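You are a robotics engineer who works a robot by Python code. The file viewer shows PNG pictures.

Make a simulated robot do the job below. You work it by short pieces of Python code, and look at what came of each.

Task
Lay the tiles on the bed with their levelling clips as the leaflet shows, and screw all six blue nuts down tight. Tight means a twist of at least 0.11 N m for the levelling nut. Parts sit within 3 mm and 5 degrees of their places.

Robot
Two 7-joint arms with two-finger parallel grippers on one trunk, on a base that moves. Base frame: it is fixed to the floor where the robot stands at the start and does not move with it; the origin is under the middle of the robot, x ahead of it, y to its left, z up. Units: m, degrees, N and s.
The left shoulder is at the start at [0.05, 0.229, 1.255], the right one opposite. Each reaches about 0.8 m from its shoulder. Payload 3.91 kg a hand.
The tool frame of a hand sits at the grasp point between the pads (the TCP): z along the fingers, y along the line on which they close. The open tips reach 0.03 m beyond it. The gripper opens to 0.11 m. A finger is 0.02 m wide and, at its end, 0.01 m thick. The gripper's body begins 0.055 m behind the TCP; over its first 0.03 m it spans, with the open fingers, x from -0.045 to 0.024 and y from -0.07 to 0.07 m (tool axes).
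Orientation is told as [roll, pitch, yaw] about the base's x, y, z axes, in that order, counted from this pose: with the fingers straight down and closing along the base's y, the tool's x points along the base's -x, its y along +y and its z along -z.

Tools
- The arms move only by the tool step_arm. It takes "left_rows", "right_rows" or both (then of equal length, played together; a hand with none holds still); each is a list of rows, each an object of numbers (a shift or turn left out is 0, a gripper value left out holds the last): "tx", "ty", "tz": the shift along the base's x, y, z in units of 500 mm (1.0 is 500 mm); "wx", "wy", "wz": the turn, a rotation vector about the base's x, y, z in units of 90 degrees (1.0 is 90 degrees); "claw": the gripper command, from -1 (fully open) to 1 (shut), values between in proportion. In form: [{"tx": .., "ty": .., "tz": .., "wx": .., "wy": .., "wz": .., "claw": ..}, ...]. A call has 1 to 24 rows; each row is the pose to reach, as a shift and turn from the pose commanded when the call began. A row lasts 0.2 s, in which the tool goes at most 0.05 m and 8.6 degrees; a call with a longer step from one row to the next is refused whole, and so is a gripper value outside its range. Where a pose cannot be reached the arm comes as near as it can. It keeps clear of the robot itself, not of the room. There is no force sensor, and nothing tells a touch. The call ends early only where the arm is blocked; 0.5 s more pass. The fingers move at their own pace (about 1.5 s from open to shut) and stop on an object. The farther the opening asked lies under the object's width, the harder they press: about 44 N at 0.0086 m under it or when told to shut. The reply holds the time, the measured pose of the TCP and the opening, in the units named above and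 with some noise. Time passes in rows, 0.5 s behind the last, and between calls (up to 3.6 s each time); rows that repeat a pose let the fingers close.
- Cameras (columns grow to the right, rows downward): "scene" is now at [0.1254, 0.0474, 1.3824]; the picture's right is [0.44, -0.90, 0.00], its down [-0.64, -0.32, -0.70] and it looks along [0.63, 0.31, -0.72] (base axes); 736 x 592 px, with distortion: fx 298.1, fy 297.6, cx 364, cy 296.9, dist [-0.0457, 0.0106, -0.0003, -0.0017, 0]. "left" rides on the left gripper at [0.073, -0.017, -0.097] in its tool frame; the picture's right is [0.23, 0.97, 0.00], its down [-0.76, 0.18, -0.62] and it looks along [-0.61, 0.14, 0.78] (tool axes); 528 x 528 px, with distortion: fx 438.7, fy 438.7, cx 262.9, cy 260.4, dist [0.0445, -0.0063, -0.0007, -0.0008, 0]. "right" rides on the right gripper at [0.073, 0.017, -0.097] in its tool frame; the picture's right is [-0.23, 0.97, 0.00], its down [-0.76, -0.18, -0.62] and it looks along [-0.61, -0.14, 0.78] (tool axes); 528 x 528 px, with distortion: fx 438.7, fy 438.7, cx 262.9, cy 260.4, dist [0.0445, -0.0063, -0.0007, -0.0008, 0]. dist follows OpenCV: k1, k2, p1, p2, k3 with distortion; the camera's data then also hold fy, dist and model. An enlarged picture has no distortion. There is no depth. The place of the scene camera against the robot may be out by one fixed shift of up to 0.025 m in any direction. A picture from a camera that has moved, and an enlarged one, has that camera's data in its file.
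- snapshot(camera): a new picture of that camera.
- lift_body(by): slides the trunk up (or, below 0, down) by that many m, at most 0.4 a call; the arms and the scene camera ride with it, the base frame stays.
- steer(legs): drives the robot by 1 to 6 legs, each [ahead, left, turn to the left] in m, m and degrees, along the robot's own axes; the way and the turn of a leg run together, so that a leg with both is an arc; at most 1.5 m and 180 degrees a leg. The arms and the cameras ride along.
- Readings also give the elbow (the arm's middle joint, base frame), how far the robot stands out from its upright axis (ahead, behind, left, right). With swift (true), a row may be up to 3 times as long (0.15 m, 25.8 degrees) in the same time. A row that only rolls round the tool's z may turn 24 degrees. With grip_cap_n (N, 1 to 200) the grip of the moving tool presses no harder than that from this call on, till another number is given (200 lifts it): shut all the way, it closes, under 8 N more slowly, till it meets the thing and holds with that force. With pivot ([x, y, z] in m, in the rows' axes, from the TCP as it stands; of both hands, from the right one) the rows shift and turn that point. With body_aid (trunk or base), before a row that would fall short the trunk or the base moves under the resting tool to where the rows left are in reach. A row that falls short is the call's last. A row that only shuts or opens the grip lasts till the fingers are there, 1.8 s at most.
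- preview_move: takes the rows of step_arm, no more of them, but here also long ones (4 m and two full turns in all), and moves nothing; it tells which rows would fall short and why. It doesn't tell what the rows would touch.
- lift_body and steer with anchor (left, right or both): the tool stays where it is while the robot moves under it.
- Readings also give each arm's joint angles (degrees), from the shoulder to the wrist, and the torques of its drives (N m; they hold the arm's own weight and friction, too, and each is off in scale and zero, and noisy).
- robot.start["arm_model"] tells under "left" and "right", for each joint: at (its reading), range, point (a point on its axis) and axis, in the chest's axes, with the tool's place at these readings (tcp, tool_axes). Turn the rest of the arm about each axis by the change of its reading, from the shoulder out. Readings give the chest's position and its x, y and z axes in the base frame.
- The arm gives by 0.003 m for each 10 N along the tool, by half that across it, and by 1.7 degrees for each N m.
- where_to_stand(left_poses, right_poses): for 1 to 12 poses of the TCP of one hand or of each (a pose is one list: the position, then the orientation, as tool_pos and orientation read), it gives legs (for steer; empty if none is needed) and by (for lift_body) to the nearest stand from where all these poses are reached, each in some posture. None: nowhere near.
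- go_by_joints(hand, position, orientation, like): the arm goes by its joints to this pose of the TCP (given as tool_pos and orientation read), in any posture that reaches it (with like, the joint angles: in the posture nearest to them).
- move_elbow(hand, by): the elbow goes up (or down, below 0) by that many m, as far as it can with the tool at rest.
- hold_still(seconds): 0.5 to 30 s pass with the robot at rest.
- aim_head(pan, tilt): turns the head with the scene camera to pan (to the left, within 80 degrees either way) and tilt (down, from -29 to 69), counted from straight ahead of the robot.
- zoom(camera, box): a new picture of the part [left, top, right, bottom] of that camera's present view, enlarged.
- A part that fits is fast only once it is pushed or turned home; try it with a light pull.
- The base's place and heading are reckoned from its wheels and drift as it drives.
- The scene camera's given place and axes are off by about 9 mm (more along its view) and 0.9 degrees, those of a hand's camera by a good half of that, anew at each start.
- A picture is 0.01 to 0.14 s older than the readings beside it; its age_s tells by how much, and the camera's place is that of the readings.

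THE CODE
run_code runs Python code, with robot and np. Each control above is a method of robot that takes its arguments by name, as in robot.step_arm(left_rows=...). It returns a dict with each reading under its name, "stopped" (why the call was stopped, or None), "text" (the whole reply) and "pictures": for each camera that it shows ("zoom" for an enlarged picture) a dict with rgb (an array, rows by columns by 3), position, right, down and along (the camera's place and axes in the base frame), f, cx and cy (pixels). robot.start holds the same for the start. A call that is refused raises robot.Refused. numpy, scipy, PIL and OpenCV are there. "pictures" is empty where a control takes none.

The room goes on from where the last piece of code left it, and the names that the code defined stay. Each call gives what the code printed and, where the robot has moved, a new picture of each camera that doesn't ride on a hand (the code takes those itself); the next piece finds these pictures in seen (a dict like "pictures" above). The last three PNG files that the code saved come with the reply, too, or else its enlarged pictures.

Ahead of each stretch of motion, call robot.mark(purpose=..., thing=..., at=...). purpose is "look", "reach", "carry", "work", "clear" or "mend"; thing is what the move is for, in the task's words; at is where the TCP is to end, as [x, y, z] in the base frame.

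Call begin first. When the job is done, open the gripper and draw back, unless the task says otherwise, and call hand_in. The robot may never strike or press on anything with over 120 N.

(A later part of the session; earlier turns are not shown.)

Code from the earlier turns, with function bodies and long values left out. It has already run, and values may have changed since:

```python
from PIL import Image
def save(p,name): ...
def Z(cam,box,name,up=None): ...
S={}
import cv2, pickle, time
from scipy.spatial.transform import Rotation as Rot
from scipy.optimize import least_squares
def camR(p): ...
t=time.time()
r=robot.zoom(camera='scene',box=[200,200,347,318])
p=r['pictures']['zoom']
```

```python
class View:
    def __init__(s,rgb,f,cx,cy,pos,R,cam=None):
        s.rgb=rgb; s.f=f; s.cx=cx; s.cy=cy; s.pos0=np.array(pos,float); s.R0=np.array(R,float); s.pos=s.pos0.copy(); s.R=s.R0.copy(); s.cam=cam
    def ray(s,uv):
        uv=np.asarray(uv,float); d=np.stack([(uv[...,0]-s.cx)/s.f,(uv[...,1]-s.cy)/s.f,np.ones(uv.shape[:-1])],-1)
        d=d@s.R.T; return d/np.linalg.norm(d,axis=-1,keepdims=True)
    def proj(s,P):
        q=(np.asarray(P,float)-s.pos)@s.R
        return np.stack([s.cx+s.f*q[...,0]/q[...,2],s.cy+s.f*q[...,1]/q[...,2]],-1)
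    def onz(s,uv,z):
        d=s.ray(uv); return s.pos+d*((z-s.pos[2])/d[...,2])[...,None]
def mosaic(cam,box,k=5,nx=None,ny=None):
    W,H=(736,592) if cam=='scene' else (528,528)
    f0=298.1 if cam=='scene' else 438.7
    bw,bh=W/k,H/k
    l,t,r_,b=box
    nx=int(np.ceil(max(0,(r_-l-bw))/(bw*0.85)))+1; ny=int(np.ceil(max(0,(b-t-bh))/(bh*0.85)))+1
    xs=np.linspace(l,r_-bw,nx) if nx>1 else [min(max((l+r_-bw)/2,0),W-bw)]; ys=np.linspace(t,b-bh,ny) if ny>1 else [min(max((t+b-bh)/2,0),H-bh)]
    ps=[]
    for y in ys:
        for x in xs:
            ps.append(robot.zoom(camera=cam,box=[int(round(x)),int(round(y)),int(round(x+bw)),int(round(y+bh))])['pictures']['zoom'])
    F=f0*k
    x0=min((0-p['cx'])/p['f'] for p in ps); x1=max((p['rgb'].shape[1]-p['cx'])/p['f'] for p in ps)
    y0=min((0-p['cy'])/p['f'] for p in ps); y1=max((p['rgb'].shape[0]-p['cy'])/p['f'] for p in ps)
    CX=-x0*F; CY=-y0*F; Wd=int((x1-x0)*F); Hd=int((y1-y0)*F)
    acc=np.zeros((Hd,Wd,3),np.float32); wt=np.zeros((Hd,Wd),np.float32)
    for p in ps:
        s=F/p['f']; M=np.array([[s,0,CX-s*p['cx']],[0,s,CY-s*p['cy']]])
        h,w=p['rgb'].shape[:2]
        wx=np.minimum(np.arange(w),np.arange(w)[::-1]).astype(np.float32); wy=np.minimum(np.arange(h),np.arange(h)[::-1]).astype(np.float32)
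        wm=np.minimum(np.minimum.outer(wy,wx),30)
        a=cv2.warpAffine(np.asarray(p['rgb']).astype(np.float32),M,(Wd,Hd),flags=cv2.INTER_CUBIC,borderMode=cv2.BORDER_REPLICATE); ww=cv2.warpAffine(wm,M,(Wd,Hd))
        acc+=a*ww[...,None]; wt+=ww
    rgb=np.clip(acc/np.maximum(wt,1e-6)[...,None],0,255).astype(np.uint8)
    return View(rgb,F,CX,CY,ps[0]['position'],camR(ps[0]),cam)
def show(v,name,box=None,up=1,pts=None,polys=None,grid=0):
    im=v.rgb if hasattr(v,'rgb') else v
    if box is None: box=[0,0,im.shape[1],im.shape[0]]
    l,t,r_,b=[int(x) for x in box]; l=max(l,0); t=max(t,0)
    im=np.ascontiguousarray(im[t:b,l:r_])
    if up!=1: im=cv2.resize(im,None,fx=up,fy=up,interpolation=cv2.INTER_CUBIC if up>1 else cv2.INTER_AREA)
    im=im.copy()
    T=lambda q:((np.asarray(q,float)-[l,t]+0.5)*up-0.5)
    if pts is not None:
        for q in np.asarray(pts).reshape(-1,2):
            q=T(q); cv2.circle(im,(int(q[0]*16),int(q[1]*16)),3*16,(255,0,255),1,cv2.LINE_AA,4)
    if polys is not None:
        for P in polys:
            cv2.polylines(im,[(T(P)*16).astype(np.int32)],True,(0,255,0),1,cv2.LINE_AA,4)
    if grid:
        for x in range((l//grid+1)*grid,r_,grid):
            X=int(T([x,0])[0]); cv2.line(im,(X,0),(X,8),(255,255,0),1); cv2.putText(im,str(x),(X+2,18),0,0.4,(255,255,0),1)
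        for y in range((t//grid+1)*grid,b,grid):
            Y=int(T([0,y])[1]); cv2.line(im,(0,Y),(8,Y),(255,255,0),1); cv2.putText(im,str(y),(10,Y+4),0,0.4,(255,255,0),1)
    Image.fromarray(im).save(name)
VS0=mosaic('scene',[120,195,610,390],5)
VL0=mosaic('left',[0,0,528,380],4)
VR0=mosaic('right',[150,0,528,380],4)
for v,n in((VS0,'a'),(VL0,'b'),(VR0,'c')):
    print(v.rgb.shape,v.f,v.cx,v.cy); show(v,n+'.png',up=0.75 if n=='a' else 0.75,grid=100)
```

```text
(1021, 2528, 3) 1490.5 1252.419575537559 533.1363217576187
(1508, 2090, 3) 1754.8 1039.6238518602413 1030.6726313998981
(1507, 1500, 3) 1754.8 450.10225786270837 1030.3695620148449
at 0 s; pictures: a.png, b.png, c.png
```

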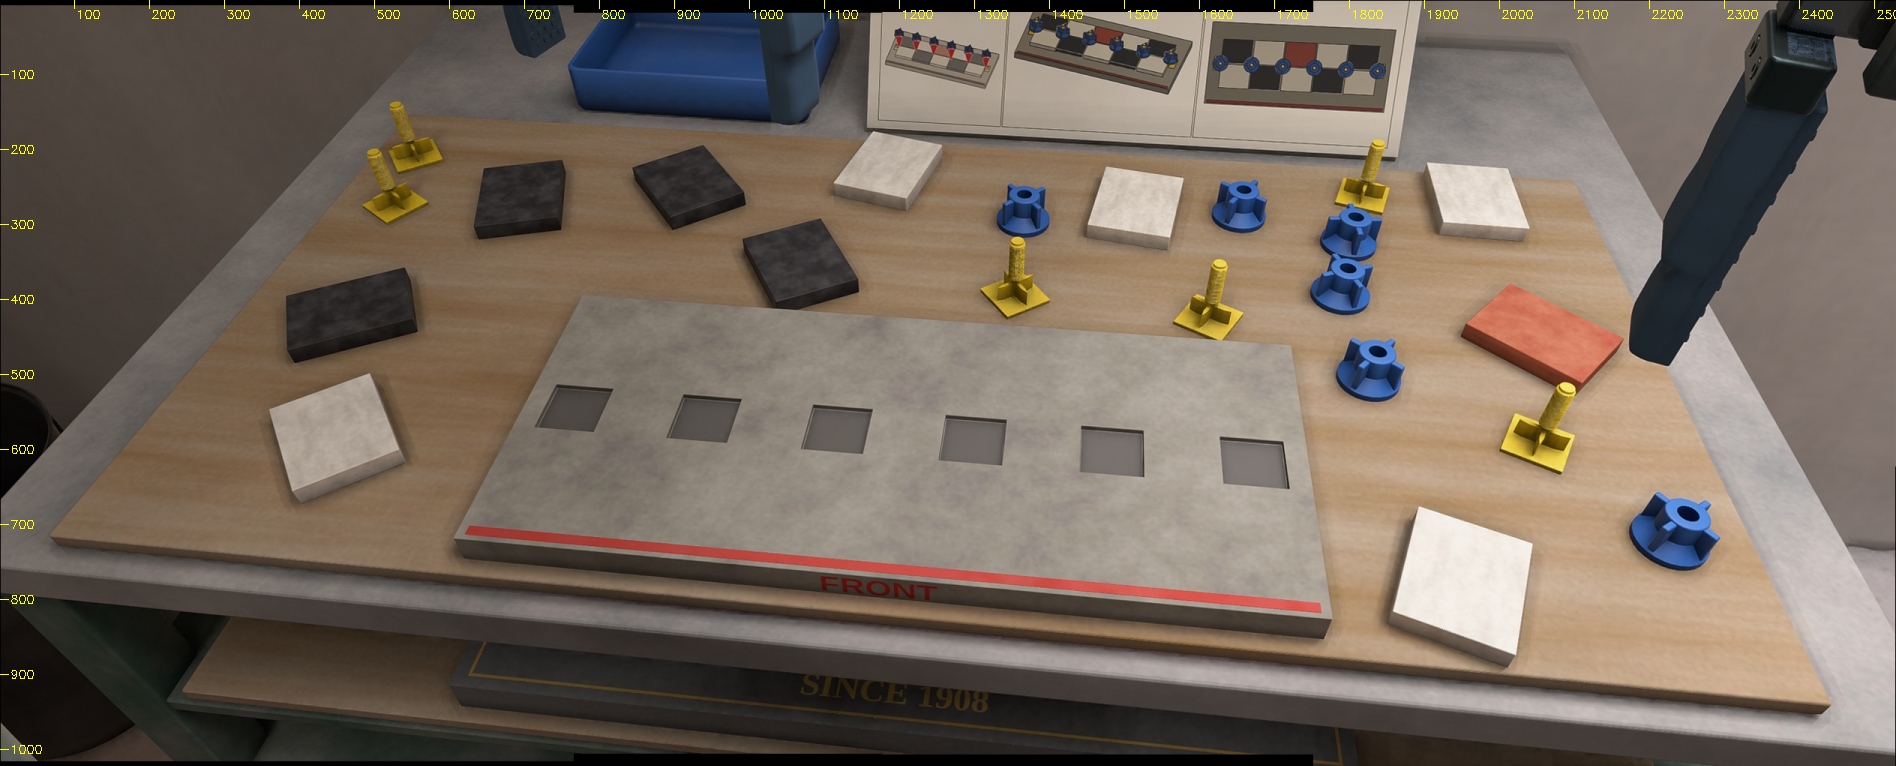

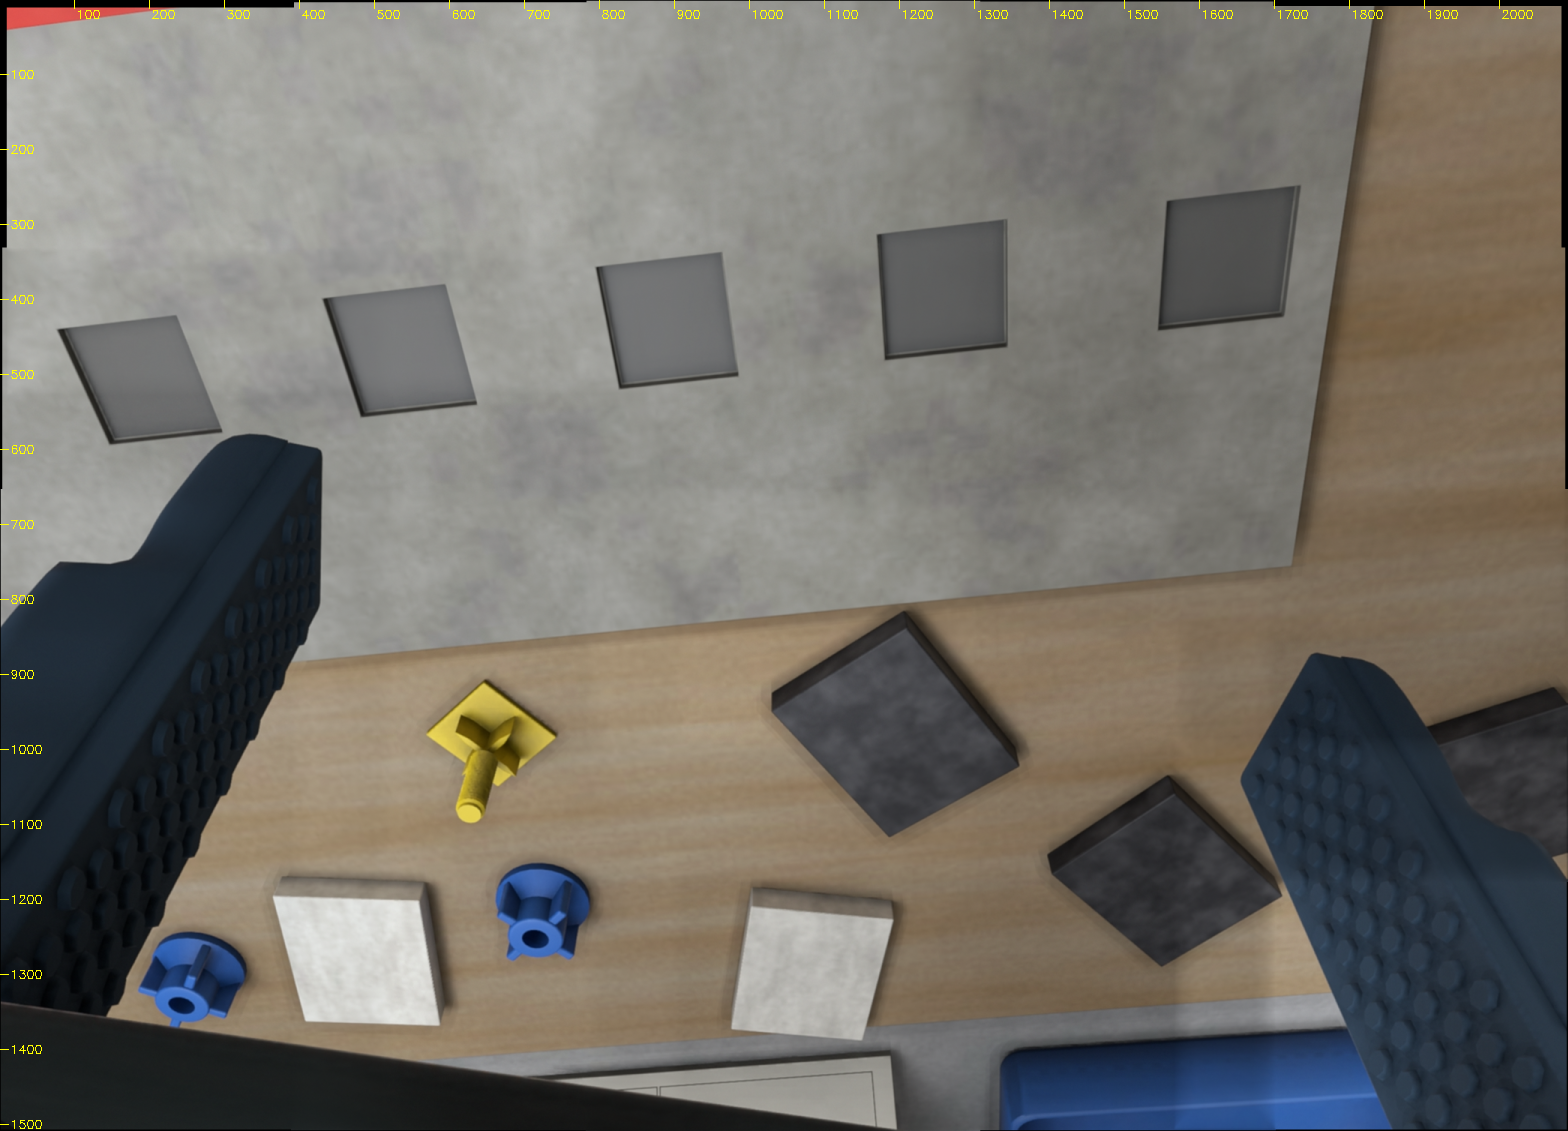

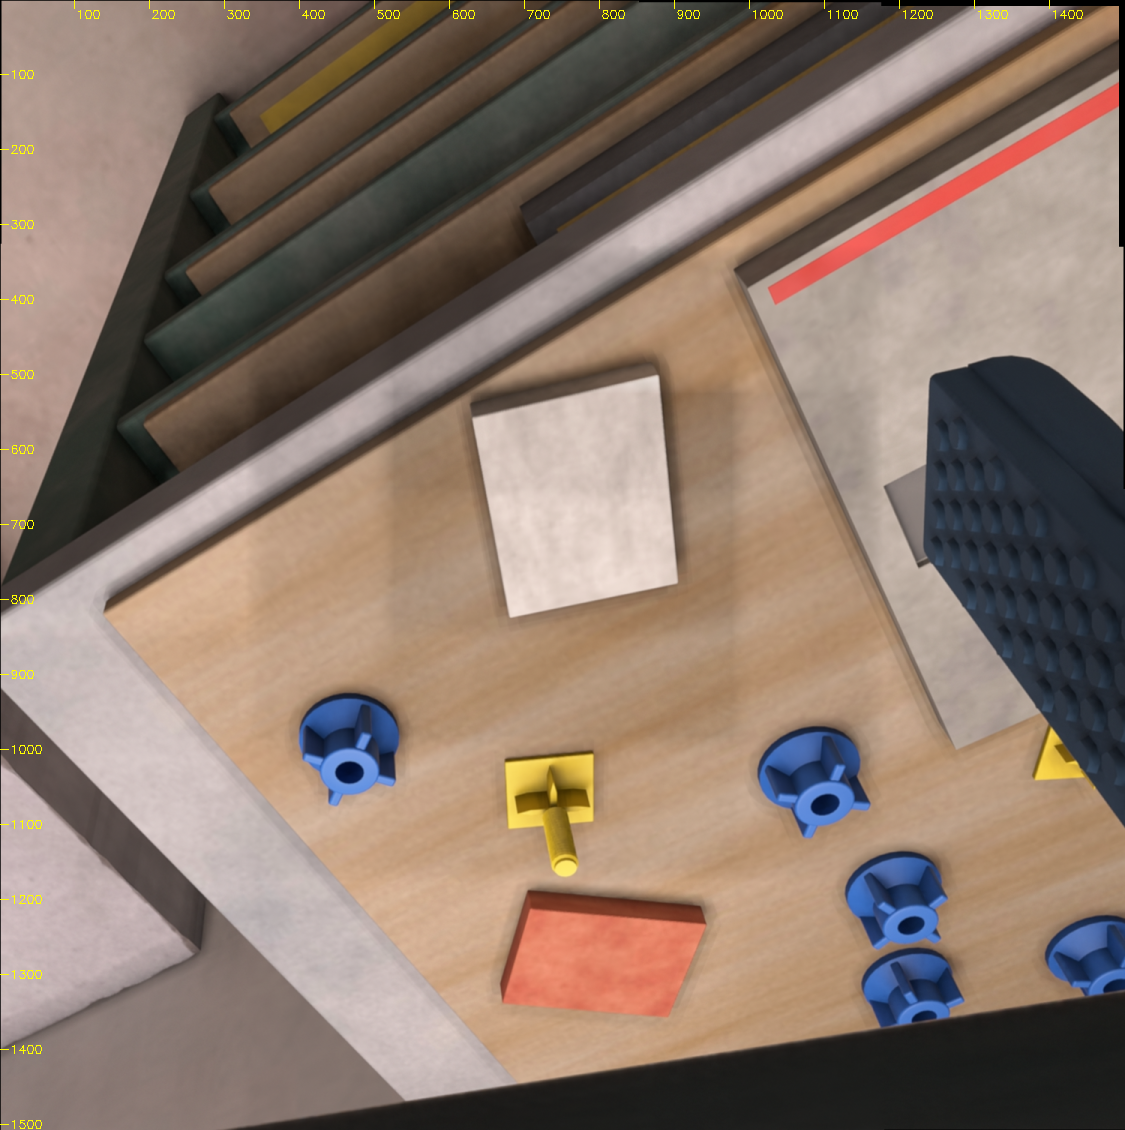

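```python
from scipy.ndimage import map_coordinates, gaussian_filter
def prep(v,sig=1.0):
    if not hasattr(v,'g'): v.g=[gaussian_filter(v.rgb[...,c].astype(np.float32),sig) for c in range(3)]
    return v.g
def edge_pts(v,a,b,w=5,n=25,m=(0.12,0.88),sign=0):
    g=prep(v); a=np.array(a,float); b=np.array(b,float); d=(b-a)/np.linalg.norm(b-a); nn=np.array([-d[1],d[0]])
    ts=np.linspace(m[0],m[1],n); s=np.arange(-w,w+0.01,0.25)
    P=a+ts[:,None,None]*(b-a)+s[None,:,None]*nn
    I=np.stack([map_coordinates(c,[P[...,1],P[...,0]],order=1,mode='nearest') for c in g],-1)
    D=np.gradient(I,axis=1)
    G=np.linalg.norm(D,axis=-1) if sign==0 else sign*D.sum(-1)
    out=[];ws=[]
    for i in range(n):
        j=np.argmax(G[i,1:-1])+1
        lo=max(j-5,0);hi=min(j+6,len(s)); gg=np.maximum(G[i,lo:hi]-0.5*G[i,j],0)
        if gg.sum()<=0: continue
        out.append(a+ts[i]*(b-a)+(gg*s[lo:hi]).sum()/gg.sum()*nn); ws.append(G[i,j])
    return np.array(out),np.array(ws)
def fitline(P):
    keep=np.ones(len(P),bool)
    for it in range(5):
        c=P[keep].mean(0); _,_,vt=np.linalg.svd(P[keep]-c); n=vt[1]; r=np.abs((P-c)@n)
        keep=r<=max(0.4,2.0*np.median(r))
    return np.array([n[0],n[1],-n@c]),np.sqrt((r[keep]**2).mean())
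def quad(v,Q,w=4,it=2):
    Q=np.array(Q,float)
    for k in range(it):
        L=[fitline(edge_pts(v,Q[i],Q[(i+1)%4],w if k==0 else 2.5)[0])[0] for i in range(4)]
        X=[np.cross(L[i-1],L[i]) for i in range(4)]; Q=np.array([x[:2]/x[2] for x in X])
    return Q
sc=lambda q:(np.array(q,float)+0.5)/0.75-0.5
QS={'P1':[(557,385),(613,389),(594,431),(535,427)],'P2':[(684,394),(741,399),(727,442),(667,437)],'P3':[(813,404),(872,409),(863,453),(801,448)],
'P4':[(946,415),(1006,420),(1002,465),(939,459)],'P5':[(1082,426),(1143,431),(1144,477),(1080,471)],'P6':[(1220,437),(1283,442),(1289,489),(1224,483)],
'bed':[(582,296),(1291,346),(1331,620),(455,539)],
'd1':[(286,296),(406,268),(416,315),(287,346)],'w1':[(270,409),(370,374),(402,447),(295,484)],'d2':[(483,169),(562,160),(561,214),(474,223)],
'd3':[(633,167),(703,145),(743,190),(668,213)],'d4':[(743,238),(820,219),(857,276),(775,294)],'w2':[(873,132),(942,145),(908,193),(834,178)],
'w3':[(1107,167),(1184,178),(1169,232),(1087,221)],'w4':[(1427,163),(1507,168),(1529,227),(1440,222)],'r':[(1511,284),(1623,339),(1582,375),(1464,321)],'w5':[(1419,507),(1532,544),(1515,655),(1392,612)]}
QL={'P1':[(1284,316),(1159,330),(1167,201),(1300,185)],'P2':[(1007,347),(885,360),(877,235),(1007,219)],'P3':[(738,376),(620,388),(596,267),(722,252)],
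'P4':[(476,404),(361,416),(323,298),(445,284)],'P5':[(221,432),(110,443),(58,329),(177,315)],
'd4':[(1019,766),(890,837),(772,708),(905,627)],'d3':[(1281,896),(1162,966),(1050,872),(1171,795)],'w2':[(863,1040),(732,1028),(751,905),(893,918)],'w3':[(440,1025),(305,1021),(273,896),(420,899)]}
QR={'w5':[(678,582),(510,617),(472,418),(658,375)],'r':[(668,1017),(503,1002),(530,907),(706,924)]}
FS={k:quad(VS0,sc(q),3) for k,q in QS.items()}; FL={k:quad(VL0,sc(q),3) for k,q in QL.items()}; FR={k:quad(VR0,sc(q),3) for k,q in QR.items()}
show(VS0,'a.png',box=[300,100,1350,800],up=1.5,polys=list(FS.values()))
show(VS0,'b.png',box=[1250,150,2300,920],up=1.5,polys=list(FS.values()))
show(VL0,'c.png',box=[0,200,1800,1420],up=0.9,polys=list(FL.values()))
def tri(vs,uvs):
    A=np.zeros((3,3));b=np.zeros(3)
    for v,uv in zip(vs,uvs):
        d=v.ray(uv);M=np.eye(3)-np.outer(d,d);A+=M;b+=M@v.pos
    X=np.linalg.solve(A,b); return X,max(np.linalg.norm(np.cross(X-v.pos,v.ray(uv))) for v,uv in zip(vs,uvs))
for k in FL:
    print(k,[ (np.round(tri([VS0,VL0],[FS[k][i],FL[k][i]])[0],4),round(tri([VS0,VL0],[FS[k][i],FL[k][i]])[1],4)) for i in (0,2)])
for k in FR:
    print(k,[ (np.round(tri([VS0,VR0],[FS[k][i],FR[k][i]])[0],4),round(tri([VS0,VR0],[FS[k][i],FR[k][i]])[1],4)) for i in (0,2)])
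```

```text
P1 [(array([0.4712, 0.4968, 0.8751]), np.float64(0.0034)), (array([0.4475, 0.4473, 0.8765]), np.float64(0.0033))]
P2 [(array([0.4999, 0.4175, 0.8747]), np.float64(0.003)), (array([0.476 , 0.3679, 0.8764]), np.float64(0.0029))]
P3 [(array([0.5279, 0.3374, 0.8756]), np.float64(0.0024)), (array([0.5041, 0.2883, 0.8769]), np.float64(0.0026))]
P4 [(array([0.5559, 0.2578, 0.8765]), np.float64(0.0022)), (array([0.5323, 0.2087, 0.8776]), np.float64(0.0025))]
P5 [(array([0.5843, 0.1779, 0.8769]), np.float64(0.0023)), (array([0.5602, 0.1294, 0.8786]), np.float64(0.0024))]
d4 [(array([0.6697, 0.4854, 0.8583]), np.float64(0.0022)), (array([0.6649, 0.3803, 0.8593]), np.float64(0.0018))]
d3 [(array([0.7209, 0.6308, 0.8485]), np.float64(0.0027)), (array([0.7289, 0.5227, 0.8516]), np.float64(0.002))]
w2 [(array([0.8536, 0.4709, 0.8535]), np.float64(0.0007)), (array([0.7705, 0.3942, 0.8633]), np.float64(0.0038))]
w3 [(array([0.8775, 0.2674, 0.8635]), np.float64(0.0005)), (array([0.8045, 0.1904, 0.8677]), np.float64(0.0015))]
w5 [(array([ 0.5564, -0.0062,  0.9456]), np.float64(0.0087)), (array([ 0.4933, -0.0604,  0.9372]), np.float64(0.0098))]
r [(array([ 0.7267, -0.0246,  0.9703]), np.float64(0.0073)), (array([ 0.6545, -0.0677,  0.9759]), np.float64(0.0075))]
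at 0 s; pictures: a.png, b.png, c.png
```

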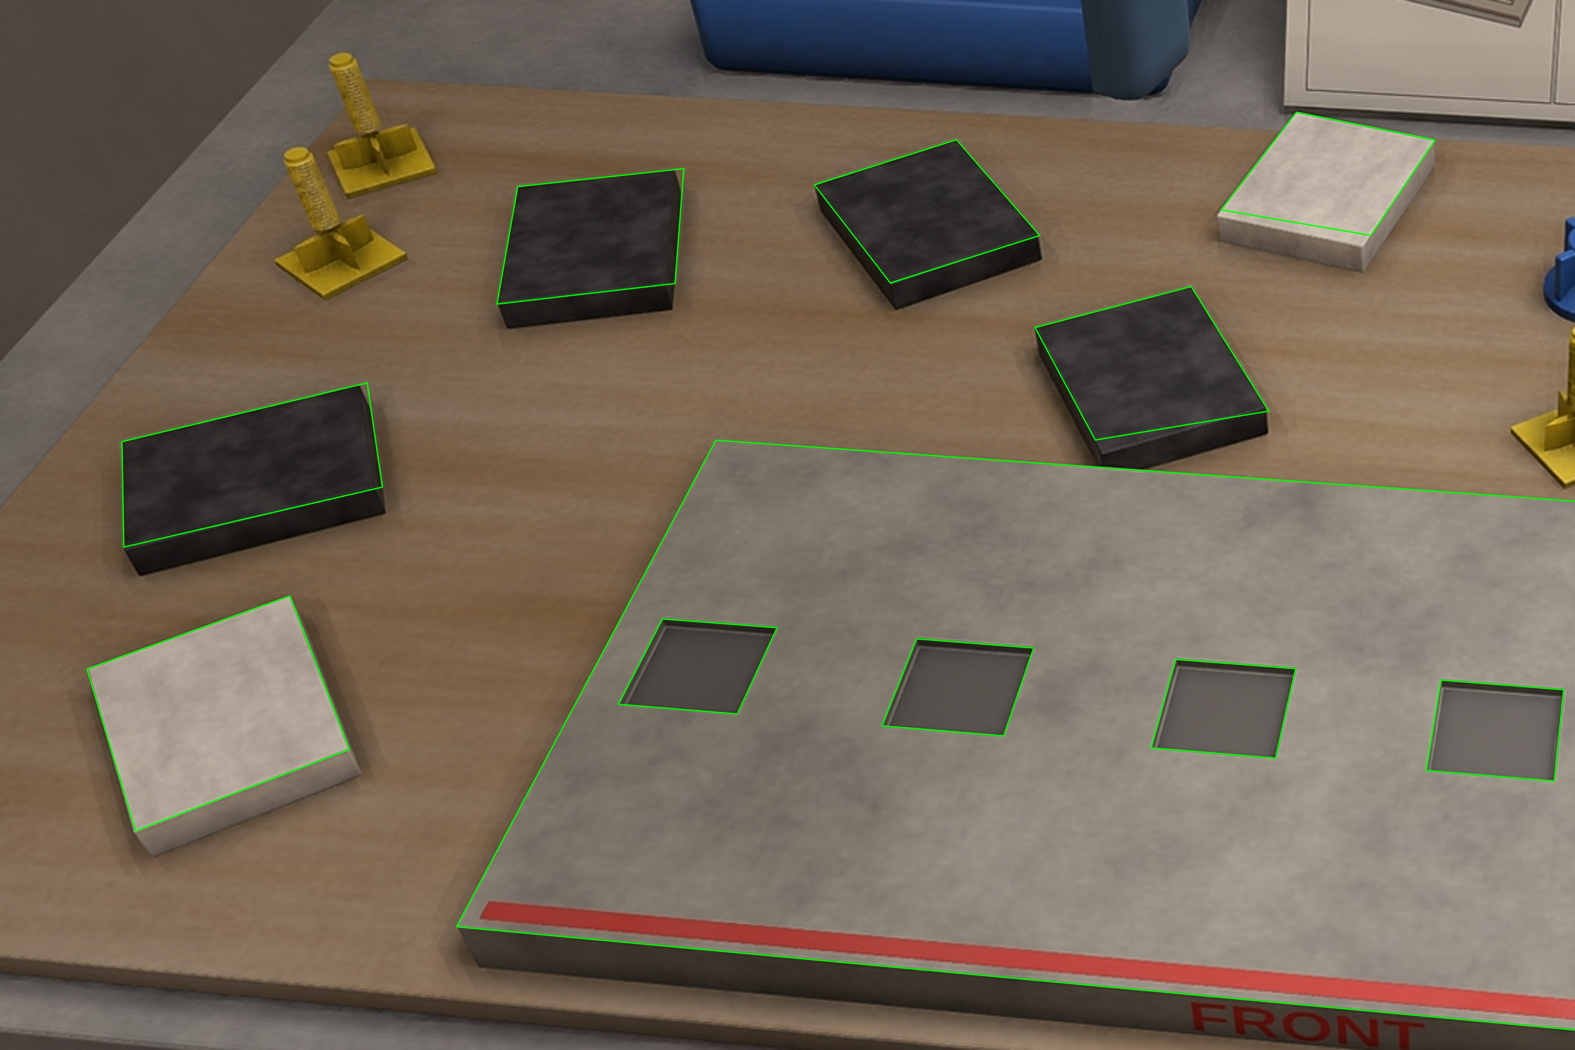

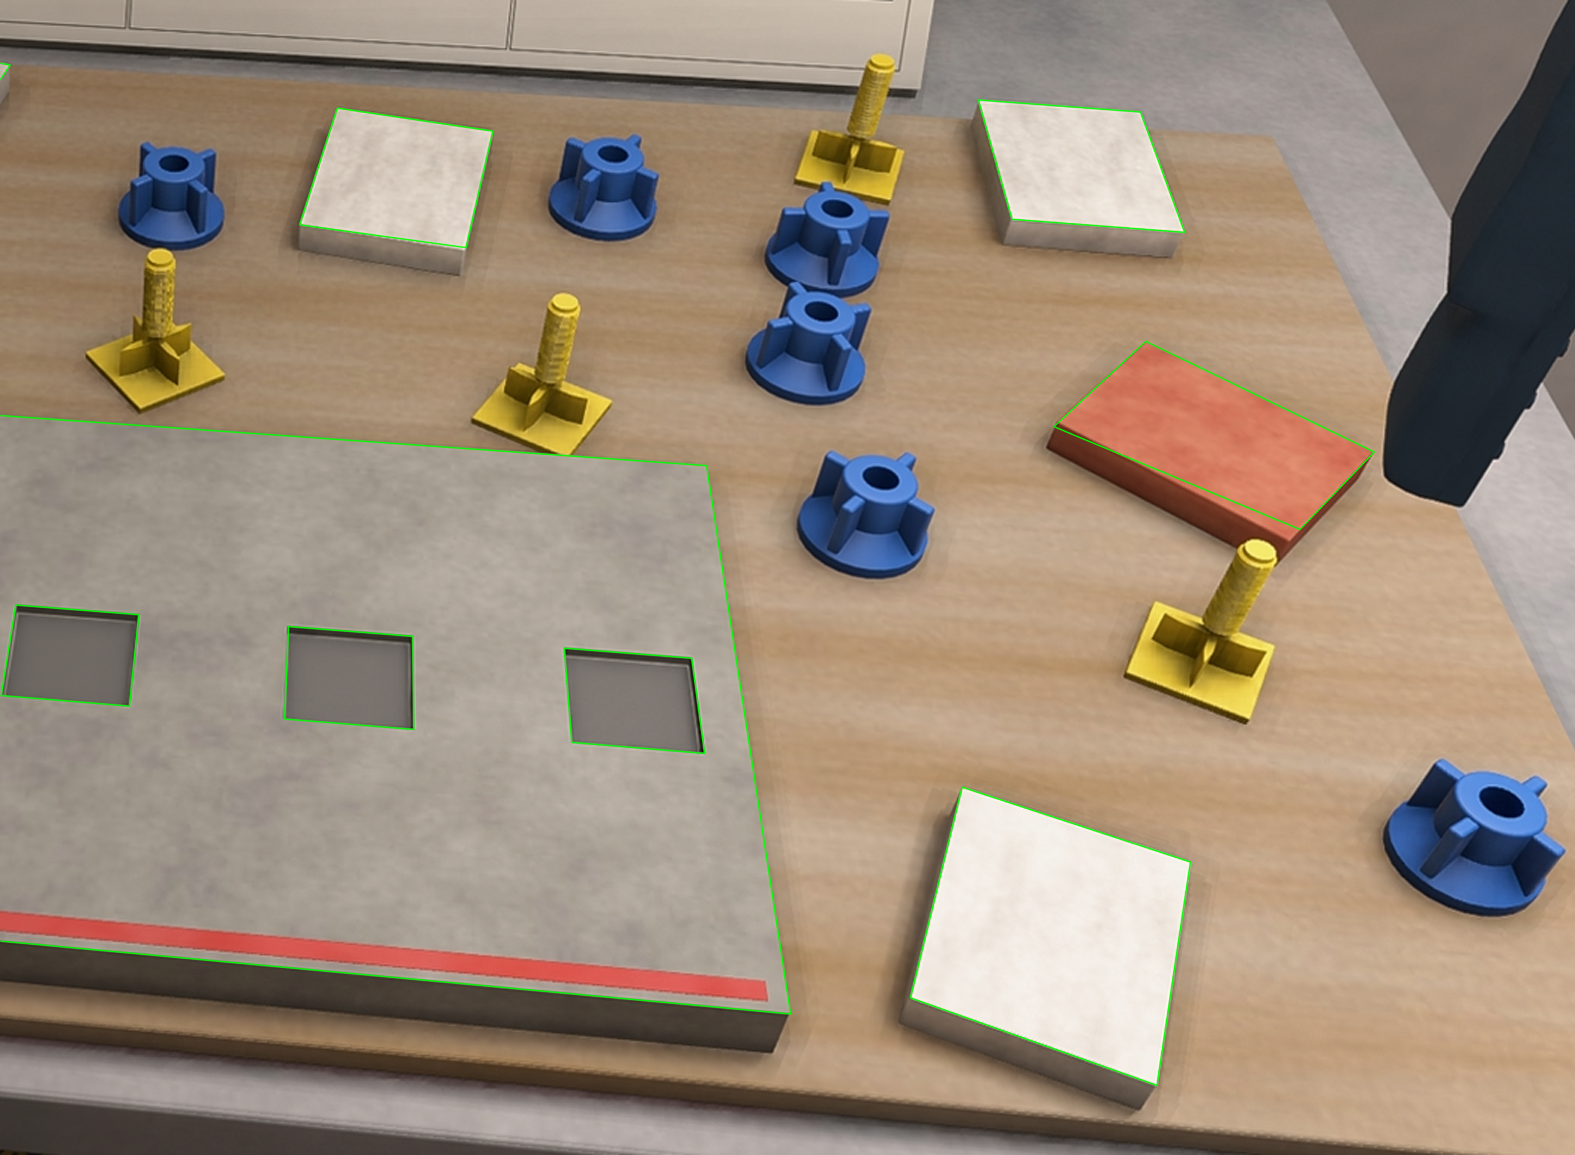

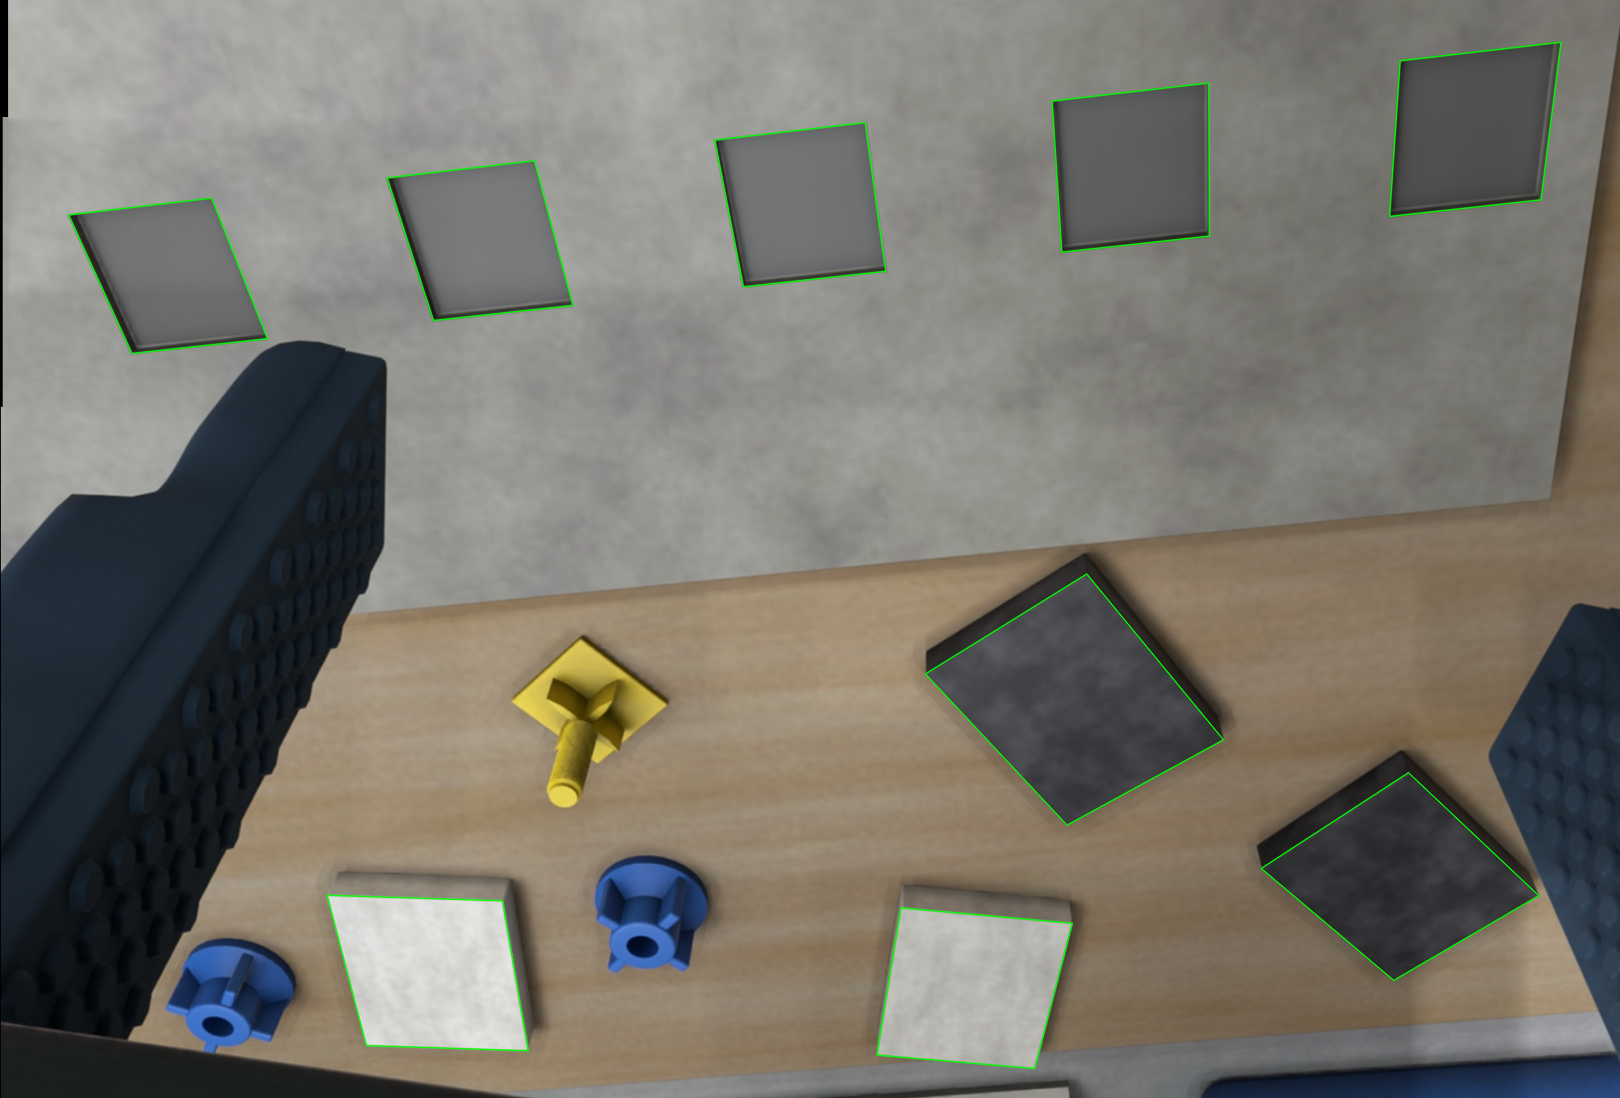

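```python
FS['w2']=quad(VS0,sc([(873,132),(942,145),(908,196),(834,181)]),4)
FS['d4']=quad(VS0,sc([(743,238),(820,219),(857,279),(779,301)]),4)
FS['r']=quad(VS0,sc([(1511,284),(1623,339),(1579,381),(1464,322)]),4)
# extra points
def corner(v,c,a,b,w=4):
    l1=fitline(edge_pts(v,c,a,w)[0])[0]; l2=fitline(edge_pts(v,c,b,w)[0])[0]; x=np.cross(l1,l2); return x[:2]/x[2]
bedBL_L=corner(VL0,sc((1292,566)),sc((1000,594)),sc((1340,250)))
bedFR_R=corner(VR0,sc((748,287)),sc((1050,112)),sc((860,535)))
bedBR_R=corner(VR0,sc((957,749)),sc((1035,716)),sc((860,535)))
print(bedBL_L*.75,bedFR_R*.75,bedBR_R*.75)
def R2(a): c,s=np.cos(a),np.sin(a); return np.array([[c,-s],[s,c]])
# bed frame: u = back (away from robot), v = left
def rectpts(cx,cy,yaw,du,dv,z):  # BL,BR,FR,FL
    q=np.array([[du,dv],[du,-dv],[-du,-dv],[-du,dv]])/2
    return np.c_[q@R2(yaw).T+[cx,cy],np.full(4,z)]
tiles=['d1','w1','d2','d3','d4','w2','w3','w4','r','w5']
longu={'d1':0,'w1':1,'d2':1,'d3':1,'d4':1,'w2':1,'w3':1,'w4':1,'r':0,'w5':1}
def setcam(v,x): v.pos=v.pos0+x[:3]; v.R=Rot.from_rotvec(x[3:6]).as_matrix()@v.R0
for v in (VS0,VL0,VR0): setcam(v,np.zeros(6))
x0=[0]*18+[0.53,0.27,np.radians(19.5),0.89,0.082,0.036,0.038,0.22,0.46,0.08,0.06,0.0]
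for k in tiles:
    P=VS0.onz(FS[k],0.89); c=P.mean(0); e=P[0]-P[3]+P[1]-P[2]; x0+=[c[0],c[1],np.arctan2(e[1],e[0])]
    print(k,np.linalg.norm(P[0]-P[3]),np.linalg.norm(P[0]-P[1]))
x0=np.array(x0,float)
def model(x):
    bx,by,ba,bz,pit,pu,pv,Bu,Bv,tl,tw,dz=x[18:30]; M={}
    for i in range(6):
        c=np.array([bx,by])+R2(ba)@[0,(2.5-i)*pit]; M['P%d'%(i+1)]=rectpts(*c,ba,pu,pv,bz)
    M['bed']=rectpts(bx,by,ba,Bu,Bv,bz)
    for j,k in enumerate(tiles):
        M[k]=rectpts(*x[30+3*j:33+3*j],*((tl,tw) if longu[k] else (tw,tl)),bz+dz)
    return M
def res(x):
    for i,v in enumerate((VS0,VL0,VR0)): setcam(v,x[6*i:6*i+6])
    M=model(x); r=[]
    for v,F in((VS0,FS),(VL0,FL),(VR0,FR)):
        for k in F: r.append((v.proj(M[k])-F[k]).ravel()/(0.5 if k[0] in 'Pb' else 1.0))
    r.append((VL0.proj(M['bed'][0])-bedBL_L)/1.0); r.append((VR0.proj(M['bed'][2])-bedFR_R)/1.0); r.append((VR0.proj(M['bed'][1])-bedBR_R)/1.0)
    r=np.concatenate(r); r=np.sign(r)*np.sqrt(2*(np.sqrt(1+r**2)-1))
    pr=np.r_[x[0:3]/0.012,x[3:6]/np.radians(0.55),x[6:9]/0.003,x[9:12]/np.radians(0.3),x[12:15]/0.003,x[15:18]/np.radians(0.3)]
    return np.r_[r,pr]
sol=least_squares(res,x0,x_scale=0.01); x=sol.x; r=res(x); print(sol.cost,len(r))
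cov=np.linalg.inv(sol.jac.T@sol.jac); sd=np.sqrt(np.diag(cov))
for i in range(3): print(x[6*i:6*i+3]*1000,np.degrees(x[6*i+3:6*i+6]))
for n,a,b in zip('bx by ba bz pit pu pv Bu Bv tl tw dz'.split(),x[18:30],sd[18:30]): print(n,round(a,5),round(b,5))
print(np.degrees(x[20]))
M=model(x)
for v,F in((VS0,FS),(VL0,FL),(VR0,FR)):
    print({k:round(float(np.abs(v.proj(M[k])-F[k]).max()),1) for k in F})
for j,k in enumerate(tiles): print(k,x[30+3*j:32+3*j],np.degrees(x[32+3*j]))
XB0=x.copy()
```

```text
[1291.1216  565.2755] [746.5831 288.0207] [955.5791 749.7161]
d1 0.05671167080130058 0.07915326785889758
w1 0.07583900517643163 0.05983970805135605
d2 0.07596395667777502 0.0625209758904995
d3 0.07473212834220784 0.05921166772869788
d4 0.07636802042469337 0.059374206836710346
w2 0.077161724170761 0.059322795785558664
w3 0.07751251489667674 0.05982463447207782
w4 0.07755826075192208 0.06058438124435441
r 0.060458693497729116 0.07786257562060965
w5 0.07801453657850857 0.060567875782736244
40.1949220916917 248
[ 4.1301 15.4149 -5.5432] [ 0.6826 -0.3116  0.0152]
[-4.7288  0.2949  3.352 ] [-0.0106 -0.0437 -0.0206]
[ 4.4753 -1.2356 -3.004 ] [ 0.1631  0.3205 -0.2489]
bx 0.51126 0.00296
by 0.27763 0.00275
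ba 0.34131 0.00336
bz 0.91044 0.00498
pit 0.07841 0.00091
pu 0.03556 0.00042
pv 0.03555 0.00042
Bu 0.20087 0.00235
Bv 0.45247 0.00526
tl 0.07541 0.0009
tw 0.05813 0.00069
dz -0.00631 0.00046
19.55538258068483
{'P1': 0.2, 'P2': 0.1, 'P3': 0.4, 'P4': 0.6, 'P5': 0.7, 'P6': 0.2, 'bed': 0.2, 'd1': 3.1, 'w1': 0.8, 'd2': 4.2, 'd3': 1.0, 'd4': 0.6, 'w2': 0.4, 'w3': 1.7, 'w4': 0.4, 'r': 0.8, 'w5': 0.4}
{'P1': 0.1, 'P2': 0.3, 'P3': 1.4, 'P4': 0.2, 'P5': 0.1, 'd4': 1.4, 'd3': 0.9, 'w2': 0.6, 'w3': 0.5}
{'w5': 0.5, 'r': 0.6}
d1 [0.4597 0.6613] 49.10943802824978
w1 [0.3743 0.5841] 58.59903741033681
d2 [0.6105 0.6478] 37.73779195801301
d3 [0.6766 0.5469] 58.19792555996741
d4 [0.6313 0.4219] 50.35170248879595
w2 [0.7602 0.4211] 5.746747842726699
w3 [0.7952 0.2363] 10.412780372259531
w4 [0.9088 0.0172] 17.762891175050626
r [ 0.7722 -0.0422] -20.483250829370533
w5 [ 0.5528 -0.0244] 0.09037413539287771
at 0 s; pictures: none, as the robot has not moved
```

```python
def zv(cam,box,like=None):
    p=robot.zoom(camera=cam,box=[int(b) for b in box])['pictures']['zoom']
    v=View(np.asarray(p['rgb']).astype(np.uint8),p['f'],p['cx'],p['cy'],p['position'],camR(p),cam)
    if like is not None: v.pos=like.pos.copy(); v.R=like.R.copy()
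    return v
a=zv('left',[140,215,200,290],VL0); b=zv('right',[300,240,370,305],VR0); c=zv('scene',[500,285,570,345],VS0)
print(a.f,b.f,c.f)
show(a,'a.png',up=2,grid=50); show(b,'b.png',up=2,grid=50); show(c,'c.png',up=2,grid=50)
ZA,ZB,ZC=a,b,c
```

```text
3092.7 3317.7 2853.5
at 0 s; pictures: a.png, b.png, c.png
```

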